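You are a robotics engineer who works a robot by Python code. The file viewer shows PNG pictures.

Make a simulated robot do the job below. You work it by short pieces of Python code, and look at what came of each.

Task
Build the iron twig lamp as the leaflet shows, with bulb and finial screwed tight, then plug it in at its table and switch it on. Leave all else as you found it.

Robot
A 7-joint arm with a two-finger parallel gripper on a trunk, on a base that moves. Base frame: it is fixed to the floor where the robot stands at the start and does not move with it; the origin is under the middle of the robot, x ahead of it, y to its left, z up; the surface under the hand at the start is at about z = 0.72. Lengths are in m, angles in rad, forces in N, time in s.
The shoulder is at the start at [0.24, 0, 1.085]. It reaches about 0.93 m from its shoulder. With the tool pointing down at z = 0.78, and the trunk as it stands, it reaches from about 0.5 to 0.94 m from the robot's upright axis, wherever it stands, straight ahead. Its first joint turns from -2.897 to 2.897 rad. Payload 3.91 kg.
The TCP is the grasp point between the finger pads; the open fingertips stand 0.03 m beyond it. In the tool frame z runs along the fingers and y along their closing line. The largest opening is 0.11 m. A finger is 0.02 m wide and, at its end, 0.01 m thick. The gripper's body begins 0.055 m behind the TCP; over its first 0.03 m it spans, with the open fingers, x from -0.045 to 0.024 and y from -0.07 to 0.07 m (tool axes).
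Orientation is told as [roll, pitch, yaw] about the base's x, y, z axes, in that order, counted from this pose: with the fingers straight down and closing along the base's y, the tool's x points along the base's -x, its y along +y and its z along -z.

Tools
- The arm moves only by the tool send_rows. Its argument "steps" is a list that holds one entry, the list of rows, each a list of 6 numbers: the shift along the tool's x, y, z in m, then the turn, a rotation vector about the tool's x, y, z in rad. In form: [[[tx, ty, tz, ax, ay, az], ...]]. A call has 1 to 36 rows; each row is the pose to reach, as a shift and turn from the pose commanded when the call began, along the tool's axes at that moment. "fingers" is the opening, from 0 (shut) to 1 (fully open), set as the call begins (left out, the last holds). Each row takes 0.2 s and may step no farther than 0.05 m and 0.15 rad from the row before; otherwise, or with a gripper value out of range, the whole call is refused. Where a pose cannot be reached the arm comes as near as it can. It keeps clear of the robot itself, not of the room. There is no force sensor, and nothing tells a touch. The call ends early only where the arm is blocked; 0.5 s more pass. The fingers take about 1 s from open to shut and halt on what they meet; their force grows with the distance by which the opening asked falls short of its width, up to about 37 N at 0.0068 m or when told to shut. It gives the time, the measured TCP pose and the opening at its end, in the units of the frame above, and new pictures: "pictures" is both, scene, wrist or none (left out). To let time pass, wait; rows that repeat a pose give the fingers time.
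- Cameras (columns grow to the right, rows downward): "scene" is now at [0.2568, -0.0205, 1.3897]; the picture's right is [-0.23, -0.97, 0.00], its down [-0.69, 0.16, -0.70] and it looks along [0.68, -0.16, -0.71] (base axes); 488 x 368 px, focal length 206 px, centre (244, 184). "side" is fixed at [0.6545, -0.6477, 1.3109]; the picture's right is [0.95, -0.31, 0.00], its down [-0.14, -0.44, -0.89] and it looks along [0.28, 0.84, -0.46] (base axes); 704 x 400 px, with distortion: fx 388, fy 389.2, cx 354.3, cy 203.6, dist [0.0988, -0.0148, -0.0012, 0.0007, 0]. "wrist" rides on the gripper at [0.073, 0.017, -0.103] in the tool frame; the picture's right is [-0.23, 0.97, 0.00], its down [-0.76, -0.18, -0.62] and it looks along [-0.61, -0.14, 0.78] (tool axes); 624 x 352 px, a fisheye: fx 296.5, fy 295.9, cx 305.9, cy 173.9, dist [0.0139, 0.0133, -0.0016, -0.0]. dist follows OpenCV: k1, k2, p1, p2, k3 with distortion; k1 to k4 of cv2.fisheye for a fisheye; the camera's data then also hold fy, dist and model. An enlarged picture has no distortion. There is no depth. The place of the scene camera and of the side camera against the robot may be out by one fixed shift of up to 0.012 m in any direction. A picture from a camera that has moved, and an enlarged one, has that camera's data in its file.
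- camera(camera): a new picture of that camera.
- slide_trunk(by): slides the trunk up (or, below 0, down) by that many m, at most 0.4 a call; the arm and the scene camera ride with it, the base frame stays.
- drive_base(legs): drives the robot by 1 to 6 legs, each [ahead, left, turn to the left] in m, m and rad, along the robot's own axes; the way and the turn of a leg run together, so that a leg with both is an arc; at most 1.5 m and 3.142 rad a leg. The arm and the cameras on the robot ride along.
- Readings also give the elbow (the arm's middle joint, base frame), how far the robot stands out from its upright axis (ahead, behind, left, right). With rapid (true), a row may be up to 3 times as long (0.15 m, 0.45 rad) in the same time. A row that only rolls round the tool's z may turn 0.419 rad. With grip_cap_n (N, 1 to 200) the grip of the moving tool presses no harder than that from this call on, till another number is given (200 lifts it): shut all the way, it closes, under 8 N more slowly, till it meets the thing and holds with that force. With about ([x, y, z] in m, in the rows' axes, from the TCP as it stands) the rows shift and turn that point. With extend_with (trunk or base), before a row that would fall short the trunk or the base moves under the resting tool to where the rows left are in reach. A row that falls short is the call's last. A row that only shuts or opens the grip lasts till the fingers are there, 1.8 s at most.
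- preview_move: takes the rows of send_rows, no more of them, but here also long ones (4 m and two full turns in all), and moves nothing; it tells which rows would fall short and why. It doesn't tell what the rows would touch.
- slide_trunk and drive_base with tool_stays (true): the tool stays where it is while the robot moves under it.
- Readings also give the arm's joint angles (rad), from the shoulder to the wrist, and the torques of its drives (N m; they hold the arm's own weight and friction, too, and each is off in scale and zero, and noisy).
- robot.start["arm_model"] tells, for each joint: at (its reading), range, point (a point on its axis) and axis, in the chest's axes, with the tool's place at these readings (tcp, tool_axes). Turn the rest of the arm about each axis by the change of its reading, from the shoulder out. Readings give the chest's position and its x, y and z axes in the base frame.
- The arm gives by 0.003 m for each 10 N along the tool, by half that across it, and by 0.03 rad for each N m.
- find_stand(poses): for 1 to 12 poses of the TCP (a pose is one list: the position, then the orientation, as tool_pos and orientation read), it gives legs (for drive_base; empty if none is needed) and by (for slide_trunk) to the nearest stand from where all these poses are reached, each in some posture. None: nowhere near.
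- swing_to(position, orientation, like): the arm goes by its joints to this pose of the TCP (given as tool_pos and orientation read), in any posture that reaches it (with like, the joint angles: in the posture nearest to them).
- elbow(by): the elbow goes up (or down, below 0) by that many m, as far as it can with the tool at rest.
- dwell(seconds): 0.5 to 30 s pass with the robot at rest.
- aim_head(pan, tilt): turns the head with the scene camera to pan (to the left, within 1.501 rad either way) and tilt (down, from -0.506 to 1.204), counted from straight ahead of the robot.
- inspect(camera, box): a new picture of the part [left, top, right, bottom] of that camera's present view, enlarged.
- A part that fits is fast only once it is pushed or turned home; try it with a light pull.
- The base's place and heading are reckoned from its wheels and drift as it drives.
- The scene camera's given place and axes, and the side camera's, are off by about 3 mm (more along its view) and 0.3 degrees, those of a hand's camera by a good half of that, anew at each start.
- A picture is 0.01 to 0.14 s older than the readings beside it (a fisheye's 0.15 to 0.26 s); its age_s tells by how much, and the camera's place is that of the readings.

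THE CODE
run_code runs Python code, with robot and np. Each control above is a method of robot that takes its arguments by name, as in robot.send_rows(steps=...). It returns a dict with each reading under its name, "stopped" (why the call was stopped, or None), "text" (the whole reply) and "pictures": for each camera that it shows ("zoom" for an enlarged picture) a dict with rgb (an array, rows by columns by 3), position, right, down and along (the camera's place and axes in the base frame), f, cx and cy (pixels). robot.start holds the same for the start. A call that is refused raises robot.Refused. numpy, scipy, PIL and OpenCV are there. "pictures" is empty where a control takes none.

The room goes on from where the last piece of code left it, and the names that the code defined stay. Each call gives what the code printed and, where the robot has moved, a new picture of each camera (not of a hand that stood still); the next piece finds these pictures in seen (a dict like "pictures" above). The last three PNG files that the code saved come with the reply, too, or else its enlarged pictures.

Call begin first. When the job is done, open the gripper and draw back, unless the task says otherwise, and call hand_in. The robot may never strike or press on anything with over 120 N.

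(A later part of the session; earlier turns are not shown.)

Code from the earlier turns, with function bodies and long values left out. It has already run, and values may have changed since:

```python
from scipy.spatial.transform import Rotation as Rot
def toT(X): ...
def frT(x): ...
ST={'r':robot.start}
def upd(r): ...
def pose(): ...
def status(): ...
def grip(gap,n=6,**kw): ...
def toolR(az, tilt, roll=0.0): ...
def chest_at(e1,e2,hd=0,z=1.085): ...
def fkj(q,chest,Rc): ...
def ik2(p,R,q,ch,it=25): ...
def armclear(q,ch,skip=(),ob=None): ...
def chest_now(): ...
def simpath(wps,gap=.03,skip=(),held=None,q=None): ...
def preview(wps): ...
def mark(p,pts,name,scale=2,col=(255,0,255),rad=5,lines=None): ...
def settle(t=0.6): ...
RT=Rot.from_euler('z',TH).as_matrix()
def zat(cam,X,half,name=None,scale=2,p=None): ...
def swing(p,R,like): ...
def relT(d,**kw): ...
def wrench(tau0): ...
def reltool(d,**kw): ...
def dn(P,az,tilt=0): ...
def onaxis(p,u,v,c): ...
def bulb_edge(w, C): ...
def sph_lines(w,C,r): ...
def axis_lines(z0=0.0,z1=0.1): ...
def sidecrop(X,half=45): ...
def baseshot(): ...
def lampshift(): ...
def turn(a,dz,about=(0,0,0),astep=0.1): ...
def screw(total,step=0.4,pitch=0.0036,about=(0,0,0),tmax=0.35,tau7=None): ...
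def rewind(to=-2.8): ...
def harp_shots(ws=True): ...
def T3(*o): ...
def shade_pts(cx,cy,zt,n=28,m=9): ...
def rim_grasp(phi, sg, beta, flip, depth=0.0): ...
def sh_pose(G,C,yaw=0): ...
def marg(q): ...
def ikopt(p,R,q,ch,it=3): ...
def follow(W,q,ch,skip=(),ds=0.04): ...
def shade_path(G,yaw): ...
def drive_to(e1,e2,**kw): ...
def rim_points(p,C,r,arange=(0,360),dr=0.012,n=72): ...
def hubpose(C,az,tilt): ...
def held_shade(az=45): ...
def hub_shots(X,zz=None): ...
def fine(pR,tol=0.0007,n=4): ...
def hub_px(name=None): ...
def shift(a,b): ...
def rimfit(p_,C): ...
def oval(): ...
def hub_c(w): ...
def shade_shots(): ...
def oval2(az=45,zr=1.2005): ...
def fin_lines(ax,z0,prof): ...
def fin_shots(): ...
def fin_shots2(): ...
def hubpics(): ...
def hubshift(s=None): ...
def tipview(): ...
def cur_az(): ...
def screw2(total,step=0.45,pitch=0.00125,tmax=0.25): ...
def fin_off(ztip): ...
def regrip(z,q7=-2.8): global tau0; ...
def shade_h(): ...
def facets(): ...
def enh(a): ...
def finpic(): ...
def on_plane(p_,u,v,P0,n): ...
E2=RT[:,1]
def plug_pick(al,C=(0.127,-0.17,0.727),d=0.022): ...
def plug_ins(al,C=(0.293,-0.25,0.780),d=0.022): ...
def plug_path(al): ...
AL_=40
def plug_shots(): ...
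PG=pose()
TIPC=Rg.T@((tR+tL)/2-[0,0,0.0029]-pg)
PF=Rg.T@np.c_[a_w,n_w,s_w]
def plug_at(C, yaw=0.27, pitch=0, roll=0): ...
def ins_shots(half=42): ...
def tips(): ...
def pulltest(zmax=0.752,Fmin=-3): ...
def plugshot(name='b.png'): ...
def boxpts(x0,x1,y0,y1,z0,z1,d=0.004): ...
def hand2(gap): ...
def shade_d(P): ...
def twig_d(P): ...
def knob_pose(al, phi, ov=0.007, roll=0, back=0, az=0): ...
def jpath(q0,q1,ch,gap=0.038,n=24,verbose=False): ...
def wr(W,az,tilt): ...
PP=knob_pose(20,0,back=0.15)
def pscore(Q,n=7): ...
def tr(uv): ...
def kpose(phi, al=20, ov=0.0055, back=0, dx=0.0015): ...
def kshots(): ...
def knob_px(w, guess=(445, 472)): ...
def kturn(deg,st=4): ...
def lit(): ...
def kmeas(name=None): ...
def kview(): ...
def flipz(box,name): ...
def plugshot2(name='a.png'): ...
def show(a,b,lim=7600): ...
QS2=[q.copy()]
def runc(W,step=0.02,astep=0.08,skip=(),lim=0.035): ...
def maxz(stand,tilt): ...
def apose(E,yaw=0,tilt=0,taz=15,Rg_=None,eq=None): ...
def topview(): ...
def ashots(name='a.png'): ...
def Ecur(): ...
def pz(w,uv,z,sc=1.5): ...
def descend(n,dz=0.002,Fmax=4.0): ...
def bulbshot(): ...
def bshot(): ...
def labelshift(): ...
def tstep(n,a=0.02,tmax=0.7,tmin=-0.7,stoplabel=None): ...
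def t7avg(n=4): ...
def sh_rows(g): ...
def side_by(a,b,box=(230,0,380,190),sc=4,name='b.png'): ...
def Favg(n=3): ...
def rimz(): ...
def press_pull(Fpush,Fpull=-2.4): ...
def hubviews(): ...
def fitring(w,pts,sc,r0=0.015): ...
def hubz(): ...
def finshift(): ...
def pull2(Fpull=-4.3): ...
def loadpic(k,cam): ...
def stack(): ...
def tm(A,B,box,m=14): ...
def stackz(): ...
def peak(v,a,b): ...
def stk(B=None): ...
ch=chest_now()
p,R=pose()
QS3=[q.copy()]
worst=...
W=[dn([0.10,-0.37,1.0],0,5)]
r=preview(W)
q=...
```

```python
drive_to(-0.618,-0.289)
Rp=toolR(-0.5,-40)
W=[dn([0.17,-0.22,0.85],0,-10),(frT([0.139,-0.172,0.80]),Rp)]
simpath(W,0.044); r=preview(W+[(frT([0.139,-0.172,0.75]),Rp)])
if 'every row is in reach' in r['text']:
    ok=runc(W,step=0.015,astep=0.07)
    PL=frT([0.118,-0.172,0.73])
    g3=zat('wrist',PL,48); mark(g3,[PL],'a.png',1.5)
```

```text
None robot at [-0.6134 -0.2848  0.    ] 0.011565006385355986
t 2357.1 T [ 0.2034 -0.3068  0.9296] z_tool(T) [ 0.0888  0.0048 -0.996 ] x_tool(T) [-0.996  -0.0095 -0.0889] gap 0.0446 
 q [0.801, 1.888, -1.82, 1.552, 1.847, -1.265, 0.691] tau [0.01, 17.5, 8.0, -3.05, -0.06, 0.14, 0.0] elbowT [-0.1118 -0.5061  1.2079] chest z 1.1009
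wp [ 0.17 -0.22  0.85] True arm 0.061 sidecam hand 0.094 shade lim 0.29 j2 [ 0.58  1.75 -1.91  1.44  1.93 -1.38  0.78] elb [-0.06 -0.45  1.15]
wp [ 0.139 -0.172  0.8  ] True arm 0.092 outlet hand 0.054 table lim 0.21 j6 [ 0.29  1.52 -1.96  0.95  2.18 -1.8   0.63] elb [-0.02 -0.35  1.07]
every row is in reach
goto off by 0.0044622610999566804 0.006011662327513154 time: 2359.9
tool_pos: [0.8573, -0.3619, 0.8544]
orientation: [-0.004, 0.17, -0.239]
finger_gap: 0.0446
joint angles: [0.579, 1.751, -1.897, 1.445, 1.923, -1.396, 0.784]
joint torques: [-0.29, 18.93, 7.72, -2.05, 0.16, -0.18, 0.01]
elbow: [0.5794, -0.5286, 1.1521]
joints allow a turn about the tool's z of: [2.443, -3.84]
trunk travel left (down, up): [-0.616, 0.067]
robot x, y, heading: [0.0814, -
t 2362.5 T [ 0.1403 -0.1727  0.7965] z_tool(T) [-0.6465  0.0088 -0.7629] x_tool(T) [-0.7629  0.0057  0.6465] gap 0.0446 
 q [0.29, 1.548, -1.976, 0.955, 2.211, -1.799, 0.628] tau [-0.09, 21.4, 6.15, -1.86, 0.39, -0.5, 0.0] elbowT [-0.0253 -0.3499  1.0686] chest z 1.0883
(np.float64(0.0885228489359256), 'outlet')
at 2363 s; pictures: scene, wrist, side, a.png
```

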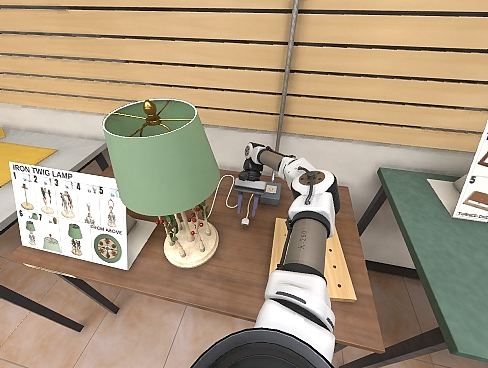

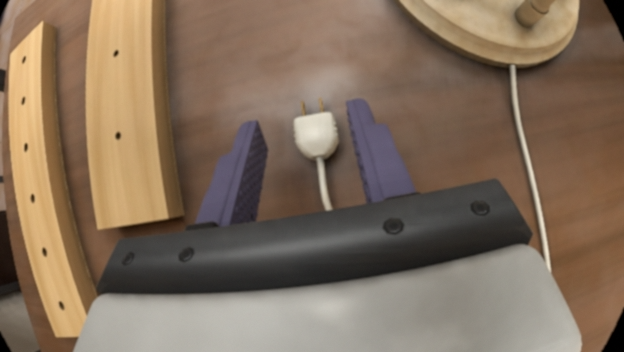

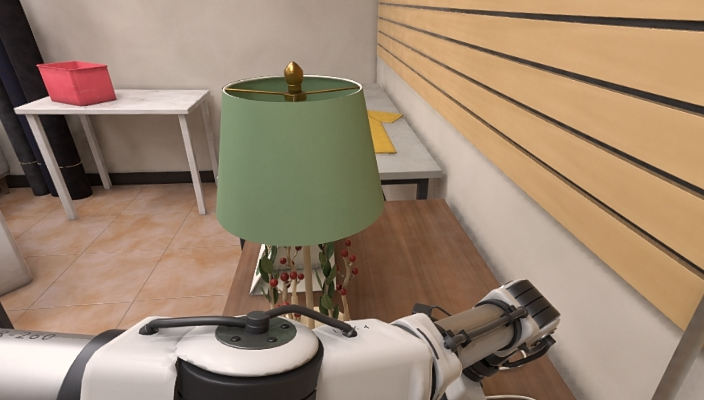

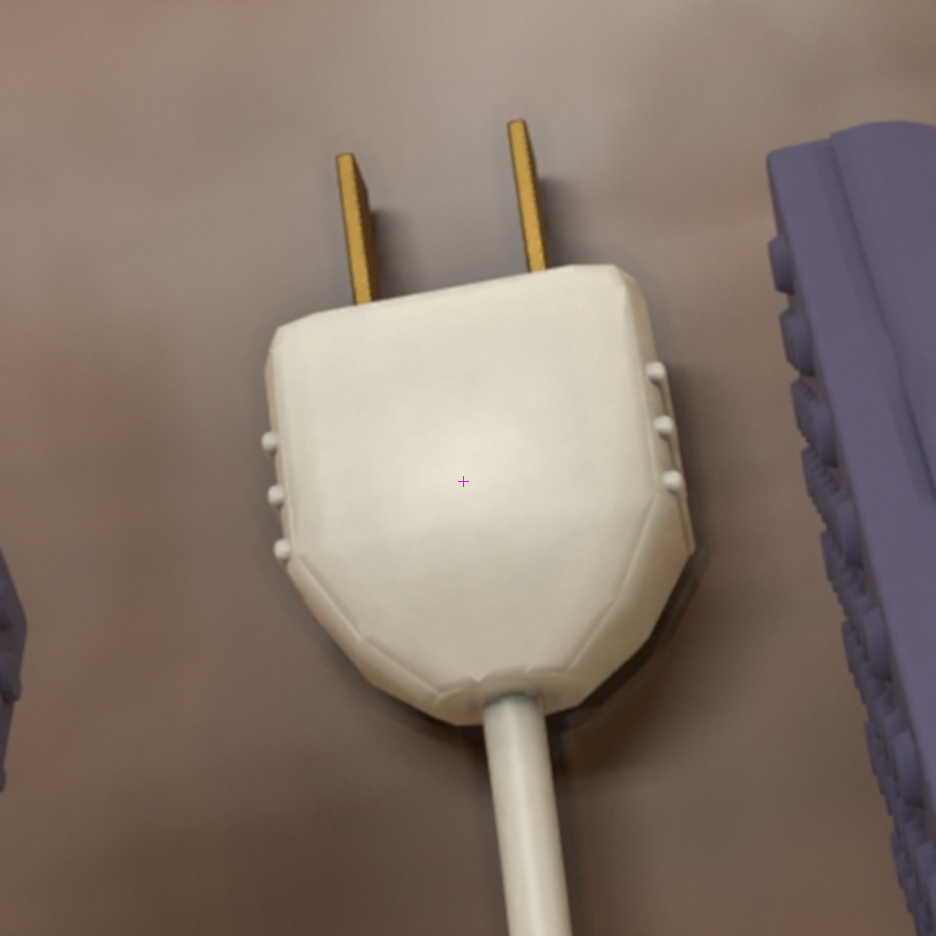

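```python
g3n=g3
Wq=[plug_pick(AL_,(0.10,-0.245,0.775))]
simpath(Wq,0.044); ok=runc(Wq,step=0.015,astep=0.07); g4n=zat('wrist',PL,50); mark(g4n,[PL],'a.png',1.5)
print(PP); print(TIPC,PF); print(toT(PG[0]))
```

```text
wp [ 0.114 -0.245  0.792] True arm 0.083 outlet hand 0.046 table lim 0.22 j6 [ 0.49  1.59 -2.01  1.17  2.17 -1.75  0.61] elb [-0.04 -0.42  1.08]
t 2364.8 T [ 0.1144 -0.2439  0.7923] z_tool(T) [-0.6434  0.0036 -0.7655] x_tool(T) [-0.7655  0.0019  0.6435] gap 0.0446 
 q [0.487, 1.611, -2.011, 1.18, 2.201, -1.754, 0.609] tau [-0.39, 19.83, 7.02, -2.08, 0.43, -0.58, -0.01] elbowT [-0.0442 -0.4221  1.0789] chest z 1.0782
(np.float64(0.08732144004334208), 'outlet')
(array([ 0.5425, -0.0584,  0.9514]), array([[ 0.3323,  0.2363,  0.9131],
       [-0.0808,  0.9717, -0.2221],
       [-0.9397,  0.    ,  0.342 ]]))
[ 0.0183 -0.0005  0.0458] [[ 0.7674  0.6412 -0.0016]
 [ 0.0021  0.      1.    ]
 [ 0.6412 -0.7674 -0.0013]]
[ 0.1355 -0.1694  0.7495]
at 2365 s; pictures: scene, wrist, side, a.png
```

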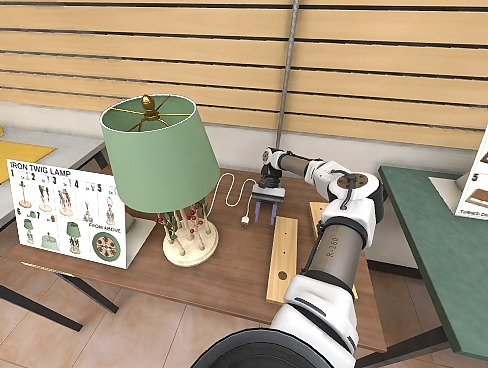

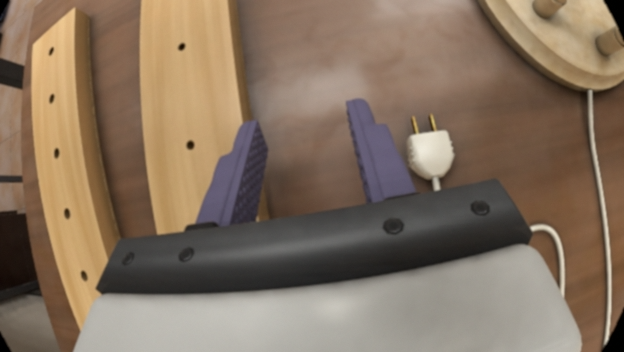

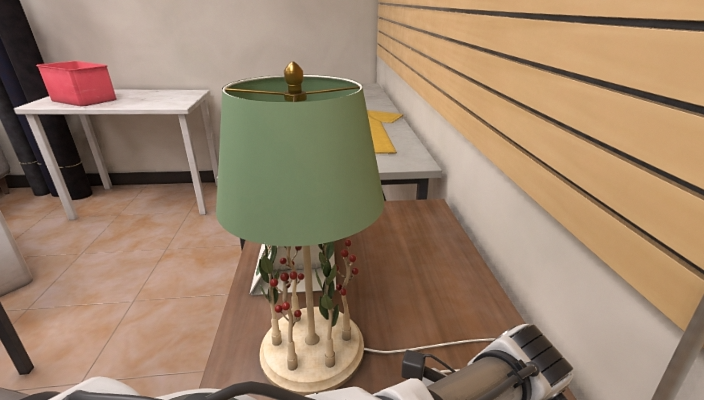

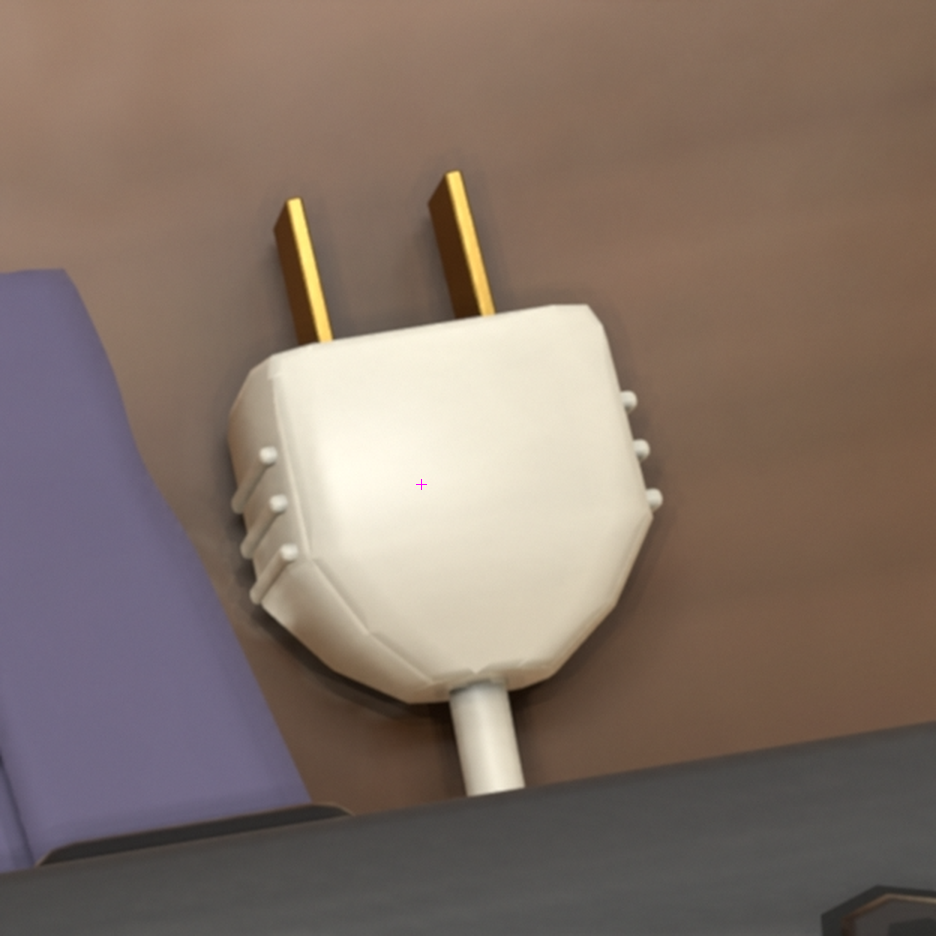

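```python
PN={}
for nm,a_,b_ in (('tipR',(345,155),(294,199)),('tipL',(516,122),(453,172)),('rib1R',(269,441),(268,455)),('rib3R',(282,549),(288,552)),('rib1L',(654,371),(628,400)),('rib3L',(672,480),(654,497))):
    X,e=T3((g3n,*a_,1.5),(g4n,*b_,1.5)); PN[nm]=toT(X); print(nm,toT(X),e)
for nm,uv,ref in (('R blade bottom',(274,231),'tipR'),('L blade bottom',(429,205),'tipL')):
    X=frT(PN[ref]-[0,0.00075,0]); B=toT(on_plane(g4n,uv[0]/1.5,uv[1]/1.5,X,E2)); d=PN[ref]-B; print(nm,B,'width',np.hypot(d[0],d[2]),'pitch',np.degrees(np.arctan2(d[0],d[2])))
for nm,uv,ref in (('rib1 bottom',(238,508),'rib1R'),('rib3 bottom',(256,598),'rib3R')):
    X=frT(PN[ref]); B=toT(on_plane(g4n,uv[0]/1.5,uv[1]/1.5,X,E2)); d=PN[ref]-B; print(nm,B,'len',np.hypot(d[0],d[2]),'pitch',np.degrees(np.arctan2(d[0],d[2])))
tc=(PN['tipR']+PN['tipL'])/2; r1=(PN['rib1R']+PN['rib1L'])/2; r3=(PN['rib3R']+PN['rib3L'])/2
print(tc,r1,r3,'rib pitch',np.degrees(np.arctan2((r1-r3)[2],-(r1-r3)[0])),'yaw',np.degrees(np.arctan2(*(PN['rib1L']-PN['rib1R']+PN['rib3L']-PN['rib3R'])[[0,1]])))
print(toT(PG[0]+PG[1]@TIPC))
```

```text
tipR [ 0.0925 -0.1764  0.7267] [0.0002, 0.0002]
tipL [ 0.093  -0.1638  0.7268] [0.0002, 0.0002]
rib1R [ 0.1135 -0.1843  0.7354] [0.0002, 0.0002]
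rib3R [ 0.1214 -0.1846  0.7369] [0.0002, 0.0002]
rib1L [ 0.1145 -0.1575  0.7357] [0.0002, 0.0002]
rib3L [ 0.1223 -0.1577  0.7373] [0.0002, 0.0002]
R blade bottom [ 0.0941 -0.1771  0.7211] width 0.0057766934641672206 pitch -16.007803144412648
L blade bottom [ 0.0946 -0.1646  0.7215] width 0.005577495500752765 pitch -16.93806632181758
rib1 bottom [ 0.1168 -0.1843  0.7208] len 0.015020814342462803 pitch -12.479097293122027
rib3 bottom [ 0.1246 -0.1846  0.7222] len 0.015136666692327203 pitch -12.42720907267824
[ 0.0928 -0.1701  0.7267] [ 0.114  -0.1709  0.7356] [ 0.1218 -0.1711  0.7371] rib pitch -11.236337375297873 yaw 2.119069140306066
[ 0.0922 -0.1694  0.7261]
at 2365 s; pictures: none, as the robot has not moved
```

```python
pit=np.radians(12.2); yw=np.radians(-2.0)
Rz=Rot.from_euler('z',yw).as_matrix()
a_=Rz@np.array([-np.cos(pit),0,-np.sin(pit)]); n_=Rz@np.array([-np.sin(pit),0,np.cos(pit)]); s_=np.cross(a_,n_); print(s_)
real=tc-0.00285*n_
virt=real-0.005*a_-0.002*n_
Rk2=RT@np.c_[a_,n_,s_]@PF.T; pk2=frT(virt)-Rk2@TIPC
print(toT(pk2),RT.T@Rk2[:,2],'lowest corner',min((pk2+Rk2@np.array([x,0,0.03]))[2] for x in (-.01,.01)))
W=[(pk2+[0,0,0.05],Rk2),(pk2+[0,0,0.008],Rk2)]
simpath(W,0.042); r=preview(W+[(pk2,Rk2)])
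if 'every row is in reach' in r['text']:
    grip(0.042,2)
    ok=runc(W[:1],step=0.015,astep=0.07) and runc(W[1:],step=0.008)
    tau0=np.array(ST['r']['joint torques'])
    def plugview(name='a.png',half=70):
        p,R=pose(); w=zat('wrist',p+R@np.array([0.012,0,0.03]),half)
        T0=p+R@TIPC; A=R@PF
        pts=[T0+A@np.array([0.005,0.002+0.00285,s]) for s in (-.00635,.00635)]+[T0+A@np.array([0.005-d,0.002+0.0075,s]) for d in (0.0226,0.0306) for s in (-.0135,.0135)]
        mark(w,pts,name,1.5); return w
    g5=plugview()
```

```text
[0.0349 0.9994 0.    ]
[ 0.1361 -0.171   0.7551] [-0.4643  0.0149 -0.8856] lowest corner 0.723869403198475
wp [ 0.136 -0.171  0.805] True arm 0.093 outlet hand 0.048 table lim 0.30 j6 [ 0.41  1.67 -1.97  1.25  2.15 -1.57  0.77] elb [-0.03 -0.39  1.1 ]
wp [ 0.136 -0.171  0.763] True arm 0.081 outlet hand 0.015 table lim 0.45 j6 [ 0.39  1.6  -2.    1.21  2.11 -1.53  0.74] elb [-0.03 -0.39  1.08]
every row is in reach
t 2367.9 T [ 0.135  -0.1707  0.8069] z_tool(T) [-0.4652  0.0117 -0.8851] x_tool(T) [-0.8848  0.0261  0.4653] gap 0.0415 
 q [0.412, 1.649, -1.953, 1.253, 2.124, -1.578, 0.773] tau [-0.45, 19.51, 7.21, -1.55, 0.38, -0.32, -0.05] elbowT [-0.0333 -0.396   1.0992] chest z 1.0836
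(np.float64(0.1024646637546103), 'shade')
t 2370.1 T [ 0.1349 -0.1721  0.7623] z_tool(T) [-0.4598  0.0139 -0.8879] x_tool(T) [-0.8874  0.0288  0.46  ] gap 0.0415 
 q [0.4, 1.574, -1.974, 1.213, 2.065, -1.534, 0.754] tau [-0.27, 20.14, 7.2, -1.85, 0.36, -0.41, 0.02] elbowT [-0.0317 -0.3933  1.0708] chest z 1.0836
(np.float64(0.0808602362731976), 'outlet')
at 2370 s; pictures: scene, wrist, side, a.png
```

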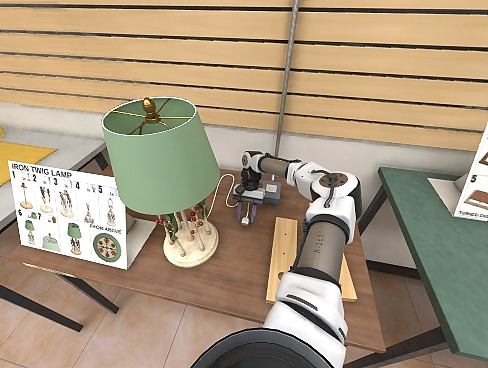

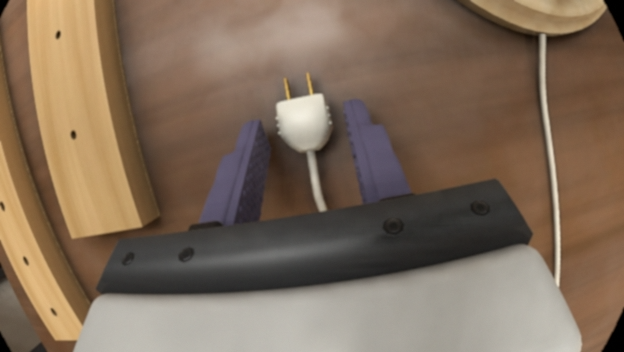

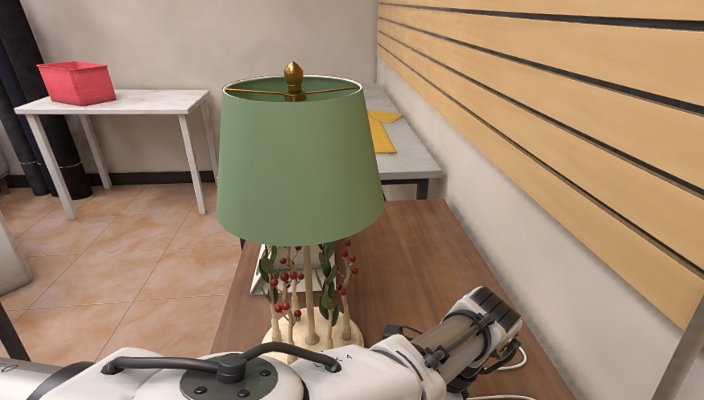

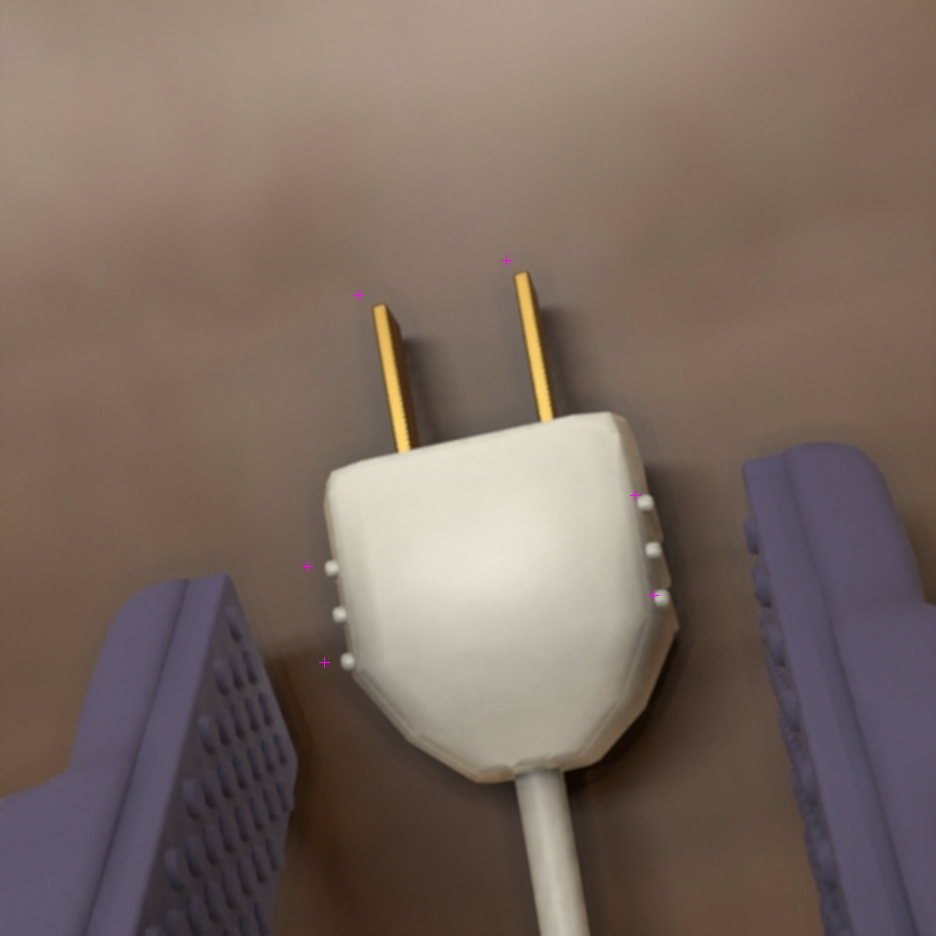

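```python
relT([0.0005,0.001,-0.003])
for i in range(3):
    relT([0,0,-0.002]); F=wrench(tau0); print(toT(pose()[0]),F)
    if F[2]>3: break
def plugview(name='a.png',half=70,da=0.005,dn_=0.004):
    p,R=pose(); w=zat('wrist',p+R@np.array([0.012,0,0.03]),half)
    T0=p+R@TIPC; A=R@PF
    pts=[T0+A@np.array([da,dn_+0.00285,s]) for s in (-.00635,.00635)]+[T0+A@np.array([da-d,dn_+0.0075,s]) for d in (0.0226,0.0306) for s in (-.0135,.0135)]
    mark(w,pts,name,1.5); return w
g5=plugview()
```

```text
[ 0.1364 -0.1697  0.7568] [ 1.4564  0.2559 -0.5241]
[ 0.1371 -0.1704  0.754 ] [ 1.7242  0.5142 -0.6437]
[ 0.1369 -0.1701  0.754 ] [0.8433 0.9286 0.0479]
at 2375 s; pictures: scene, wrist, side, a.png
```

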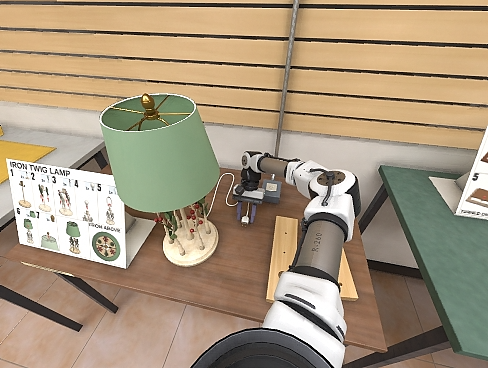

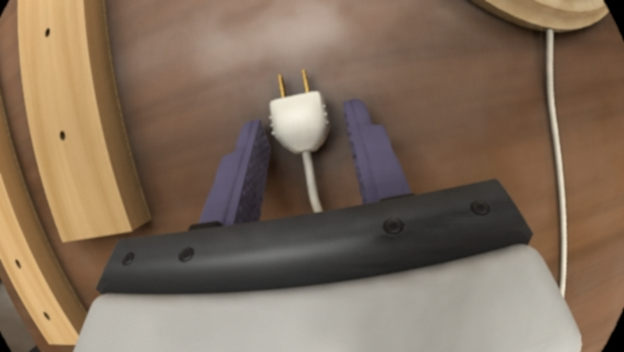

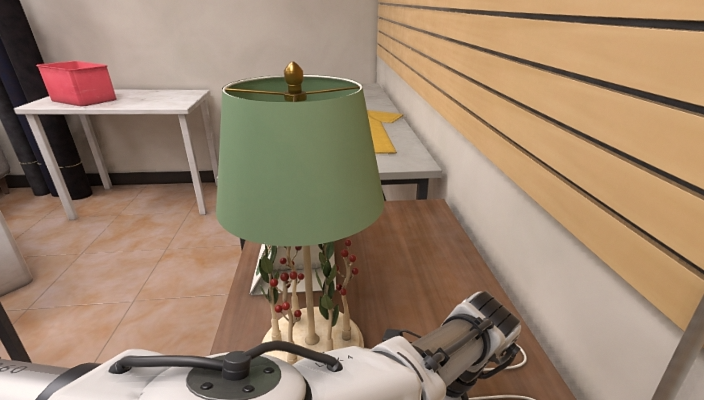

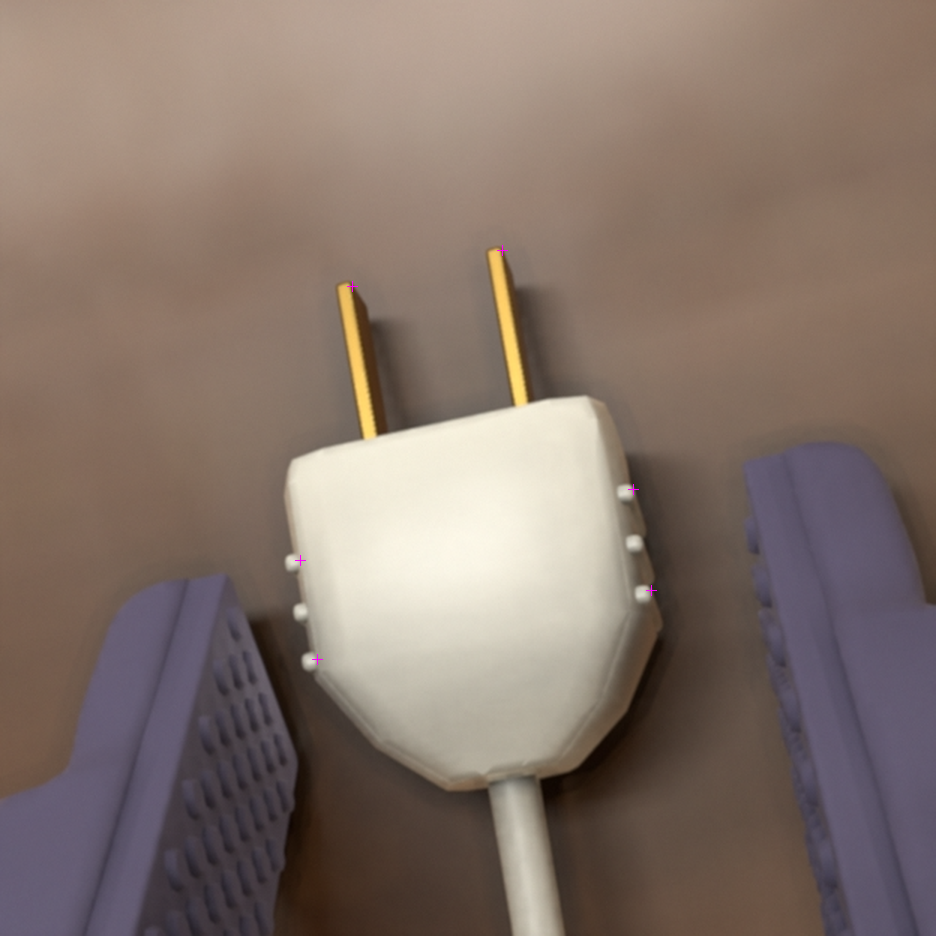

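```python
reltool([0,-0.0006,0])
grip(0.033,4); grip(0.0,6,grip_cap_n=6); settle(); grip(0.0,4,grip_cap_n=200); settle(); print(ST['r']['finger_gap'],wrench(tau0))
g6=plugview('b.png')
relT([0,0,0.015],step=0.004); status()
g7=plugview('a.png')
```

```text
0.0259 [ 1.1814  0.2785 -0.1148]
t 2383.3 T [ 0.1377 -0.1713  0.7691] z_tool(T) [-0.4588  0.0171 -0.8884] x_tool(T) [-0.8877  0.035   0.4591] gap 0.0259 
 q [0.398, 1.606, -1.981, 1.22, 2.098, -1.538, 0.759] tau [0.0, 19.5, 7.07, -1.43, 0.33, -0.35, 0.04] elbowT [-0.0322 -0.393   1.0777] chest z 1.078
at 2383 s; pictures: scene, wrist, side, b.png, a.png
```

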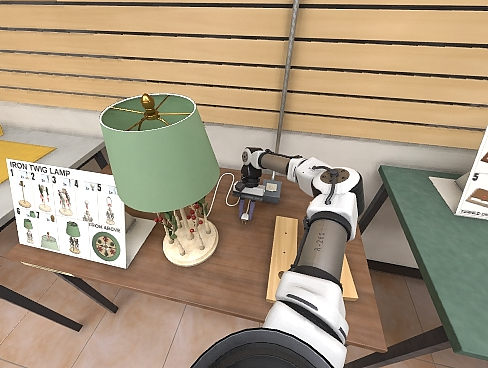

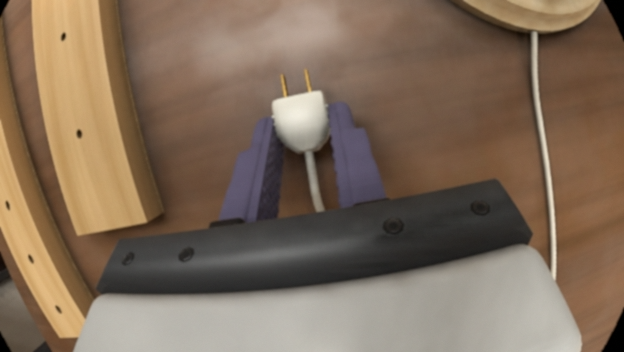

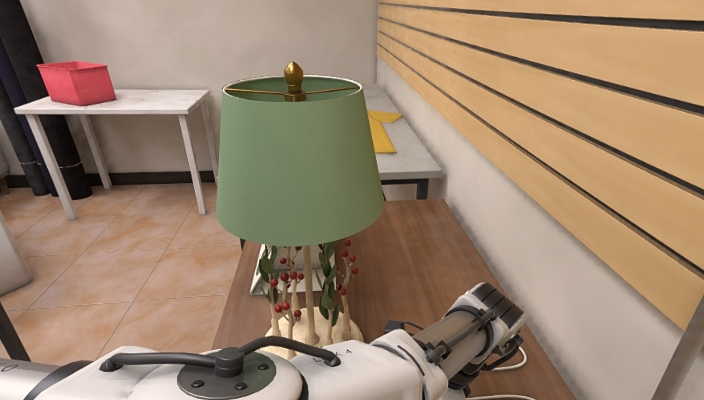

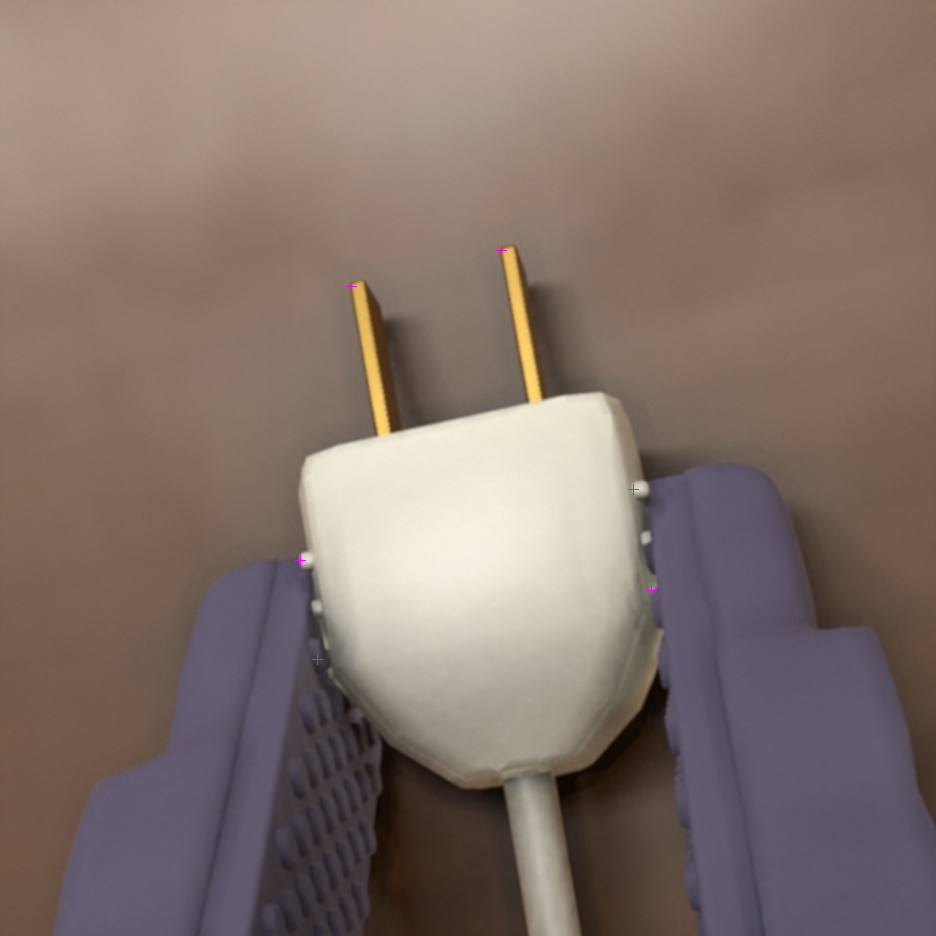

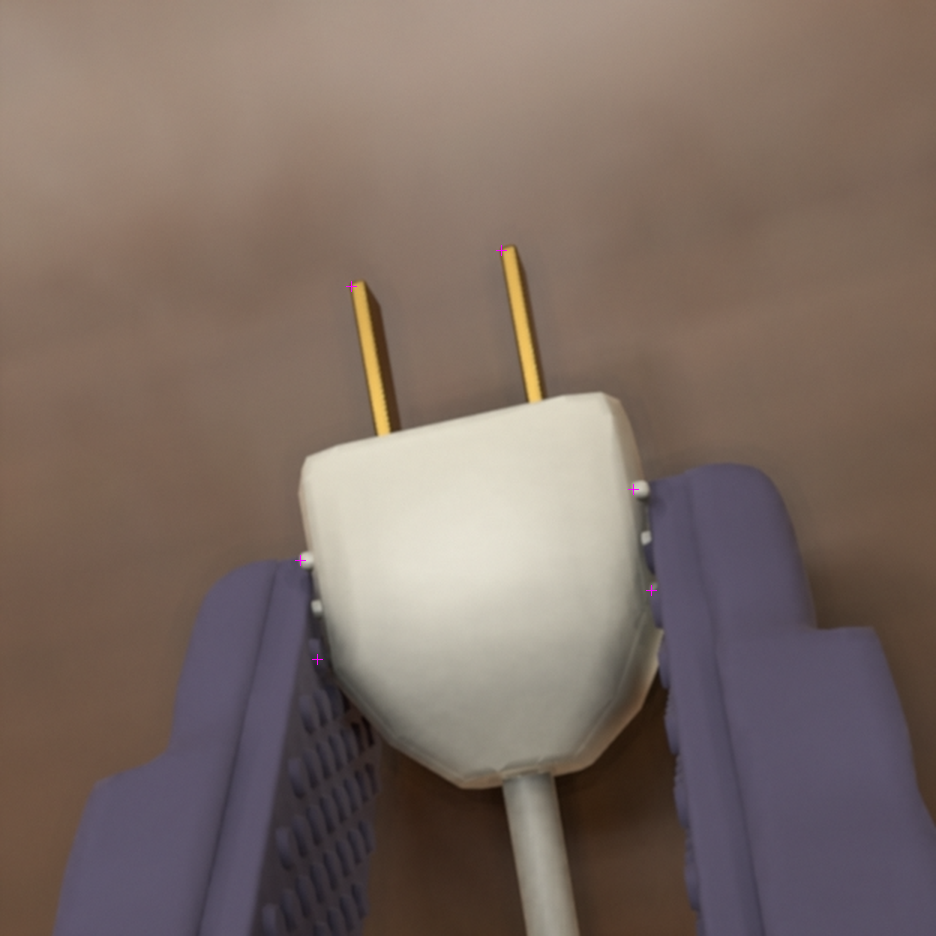

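```python
TIPC_OLD=TIPC.copy(); TIPC=TIPC_OLD+PF@np.array([0.0052,0.004,0.0006])
SC=np.array([0.292,-0.2493,0.765])
W=[(frT([0.145,-0.18,0.82]),Rk2),(frT([0.19,-0.22,0.86]),toolR(0,5)),plug_at(SC+[-0.01,0,0.04]),plug_at(SC+[0,0,0.015])]
simpath(W+[plug_at(SC-[0,0,0.016])],0.026); r=preview(W+[plug_at(SC-[0,0,0.016])])
if 'every row is in reach' in r['text']:
    ok=runc(W,step=0.012,astep=0.06,skip=('outlet',))
    w=ins_shots(42); c=zat('scene',frT(SC+[-.05,0.05,0]),50,'b.png',2)
```

```text
wp [ 0.145 -0.18   0.82 ] True arm 0.098 outlet hand 0.038 table lim 0.39 j6 [ 0.42  1.68 -1.94  1.22  2.14 -1.61  0.75] elb [-0.03 -0.4   1.1 ]
wp [ 0.19 -0.22  0.86] True arm 0.074 sidecam hand 0.076 table lim 0.29 j2 [ 0.63  1.87 -1.92  1.6   1.81 -1.18  0.89] elb [-0.08 -0.46  1.17]
wp [ 0.263 -0.249  0.854] True arm 0.066 sidecam hand 0.064 outlet lim 0.23 j2 [ 0.75  1.84 -2.04  1.84  0.66 -0.83  1.67] elb [-0.1  -0.5   1.16]
wp [ 0.273 -0.249  0.829] True arm 0.091 sidecam hand 0.041 outlet lim 0.36 j2 [ 0.72  1.78 -2.07  1.78  0.61 -0.81  1.67] elb [-0.09 -0.49  1.14]
wp [ 0.273 -0.249  0.798] True arm 0.079 outlet hand 0.011 outlet lim 0.42 j2 [ 0.71  1.71 -2.1   1.75  0.54 -0.81  1.7 ] elb [-0.08 -0.49  1.11]
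every row is in reach
t 2392.1 T [ 0.2734 -0.2493  0.8285] z_tool(T) [ 0.765   0.0006 -0.644 ] x_tool(T) [-0.644  -0.0081 -0.765 ] gap 0.0259 
 q [0.735, 1.735, -2.042, 1.775, 0.6, -0.831, 1.632] tau [0.04, 17.65, 8.4, -1.69, -0.67, 0.01, 0.07] elbowT [-0.0907 -0.4999  1.1254] chest z 1.084
(np.float64(0.10249882677055719), 'shade')
tips [ 0.2926 -0.2493  0.7799] axis [-0.0038 -0.0037 -1.    ] side [-0.0057  1.     -0.0037]
at 2392 s; pictures: scene, wrist, side, a.png, b.png
```

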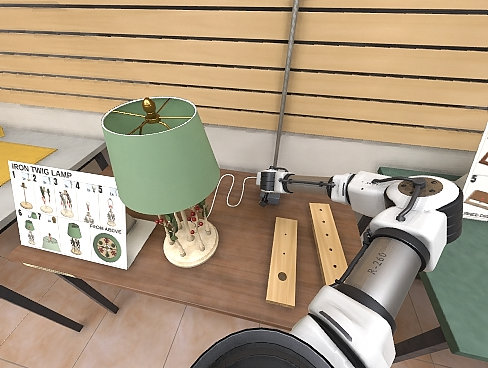

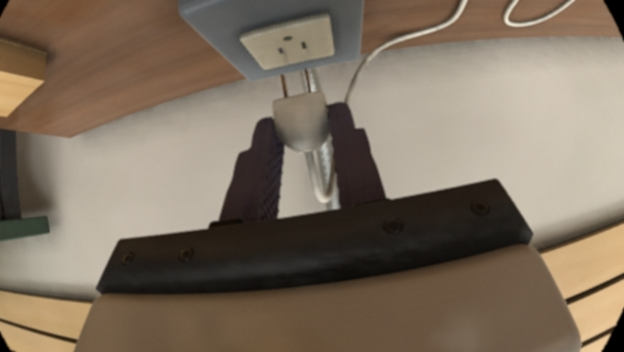

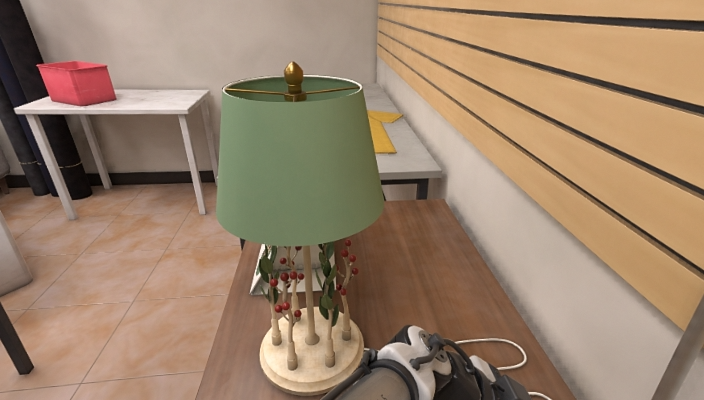

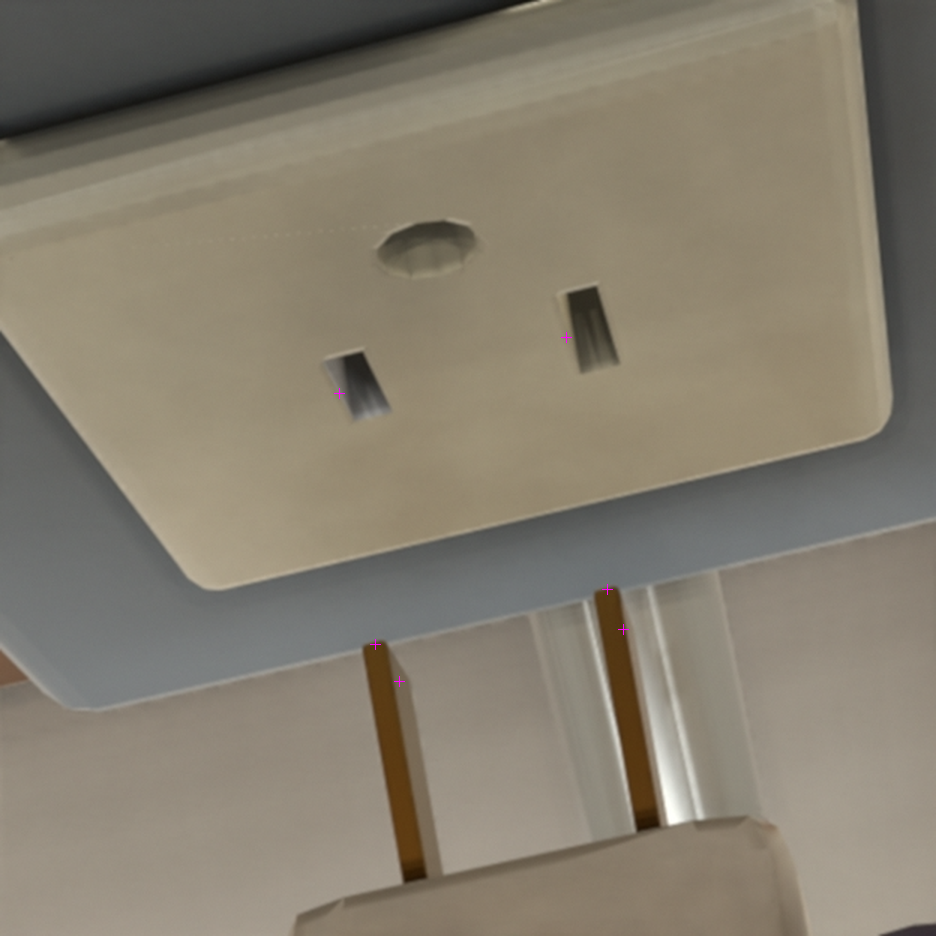

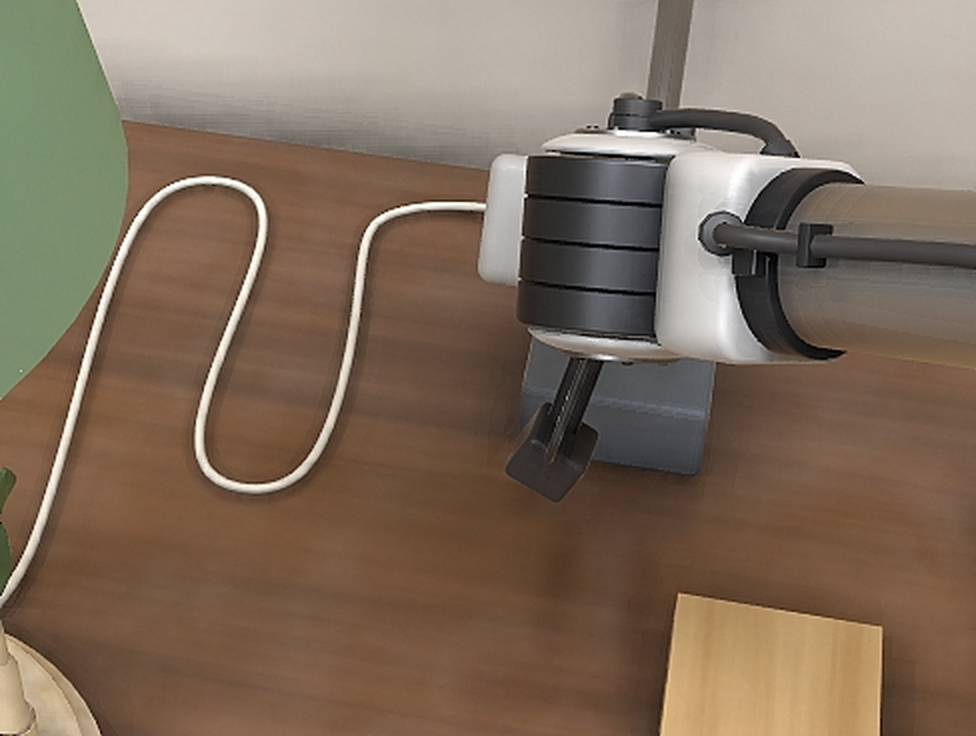

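```python
sl=[pz(w,(357,385),0.765),pz(w,(590,328),0.765)]; SCn=(sl[0]+sl[1])/2; print(sl,SCn)
d=SCn-tips(); relT([d[0],d[1],d[2]+0.002],step=0.004); SC=SCn.copy()
tau0=np.array(ST['r']['joint torques']); w=ins_shots(30)
```

```text
[array([ 0.2916, -0.2546,  0.765 ]), array([ 0.2915, -0.2416,  0.765 ])] [ 0.2915 -0.2481  0.765 ]
tips [ 0.2928 -0.2488  0.7679] axis [-0.0038 -0.0037 -1.    ] side [-0.0057  1.     -0.0037]
at 2394 s; pictures: scene, wrist, side, a.png
```

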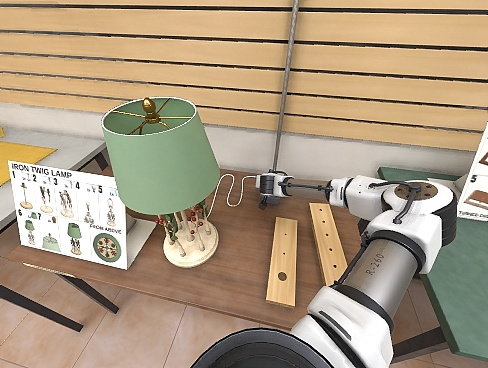

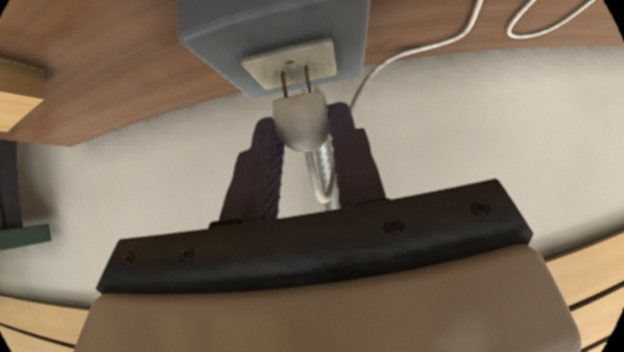

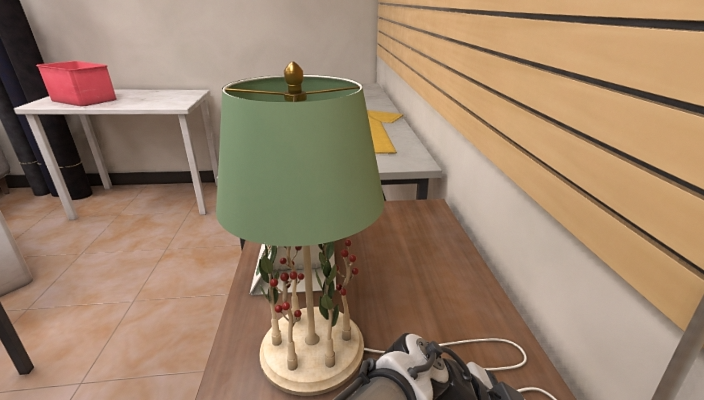

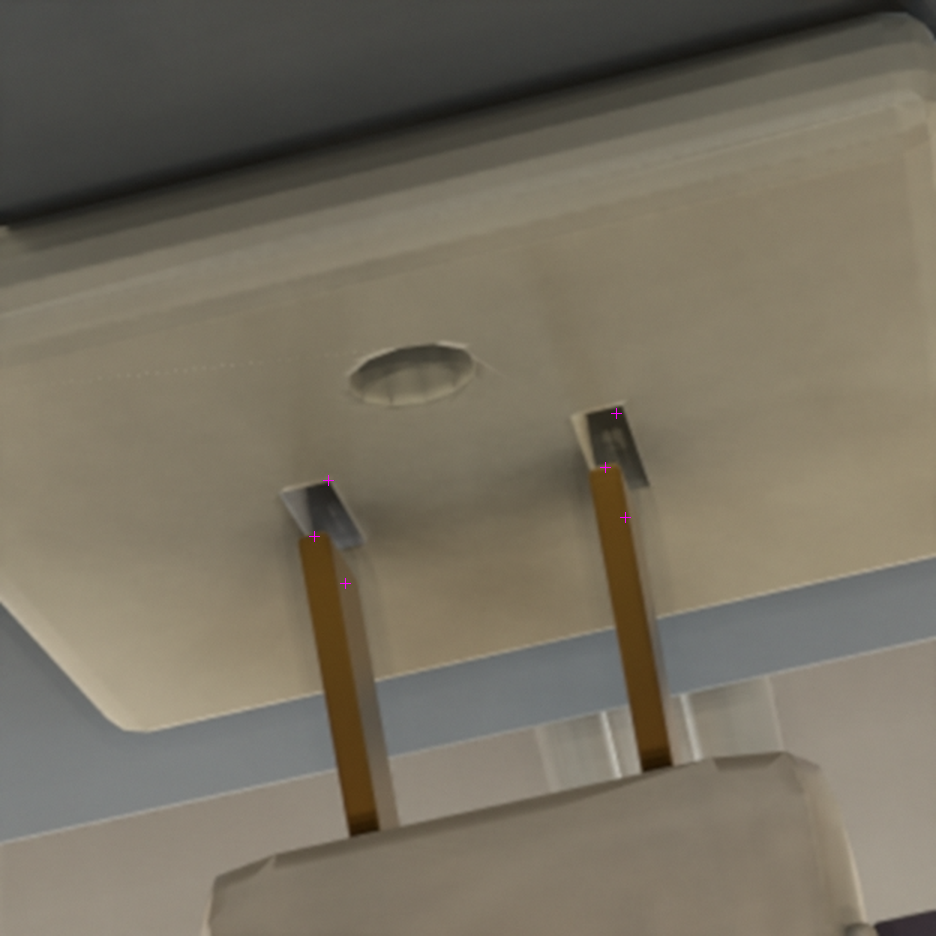

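```python
relT([0,0,-0.002]); print(wrench(tau0)); w=ins_shots(30); import shutil; shutil.copy('a.png','b.png')
relT([0,0,-0.0025]); print(wrench(tau0)); w=ins_shots(30)
```

```text
[ 1.0663  0.2571 -0.6263]
tips [ 0.2918 -0.2496  0.7651] axis [-0.0038 -0.0037 -1.    ] side [-0.0057  1.     -0.0037]
[ 1.1294  0.1666 -0.4959]
tips [ 0.2914 -0.2486  0.7627] axis [-0.0038 -0.0037 -1.    ] side [-0.0057  1.     -0.0037]
at 2396 s; pictures: scene, wrist, side, b.png, a.png
```

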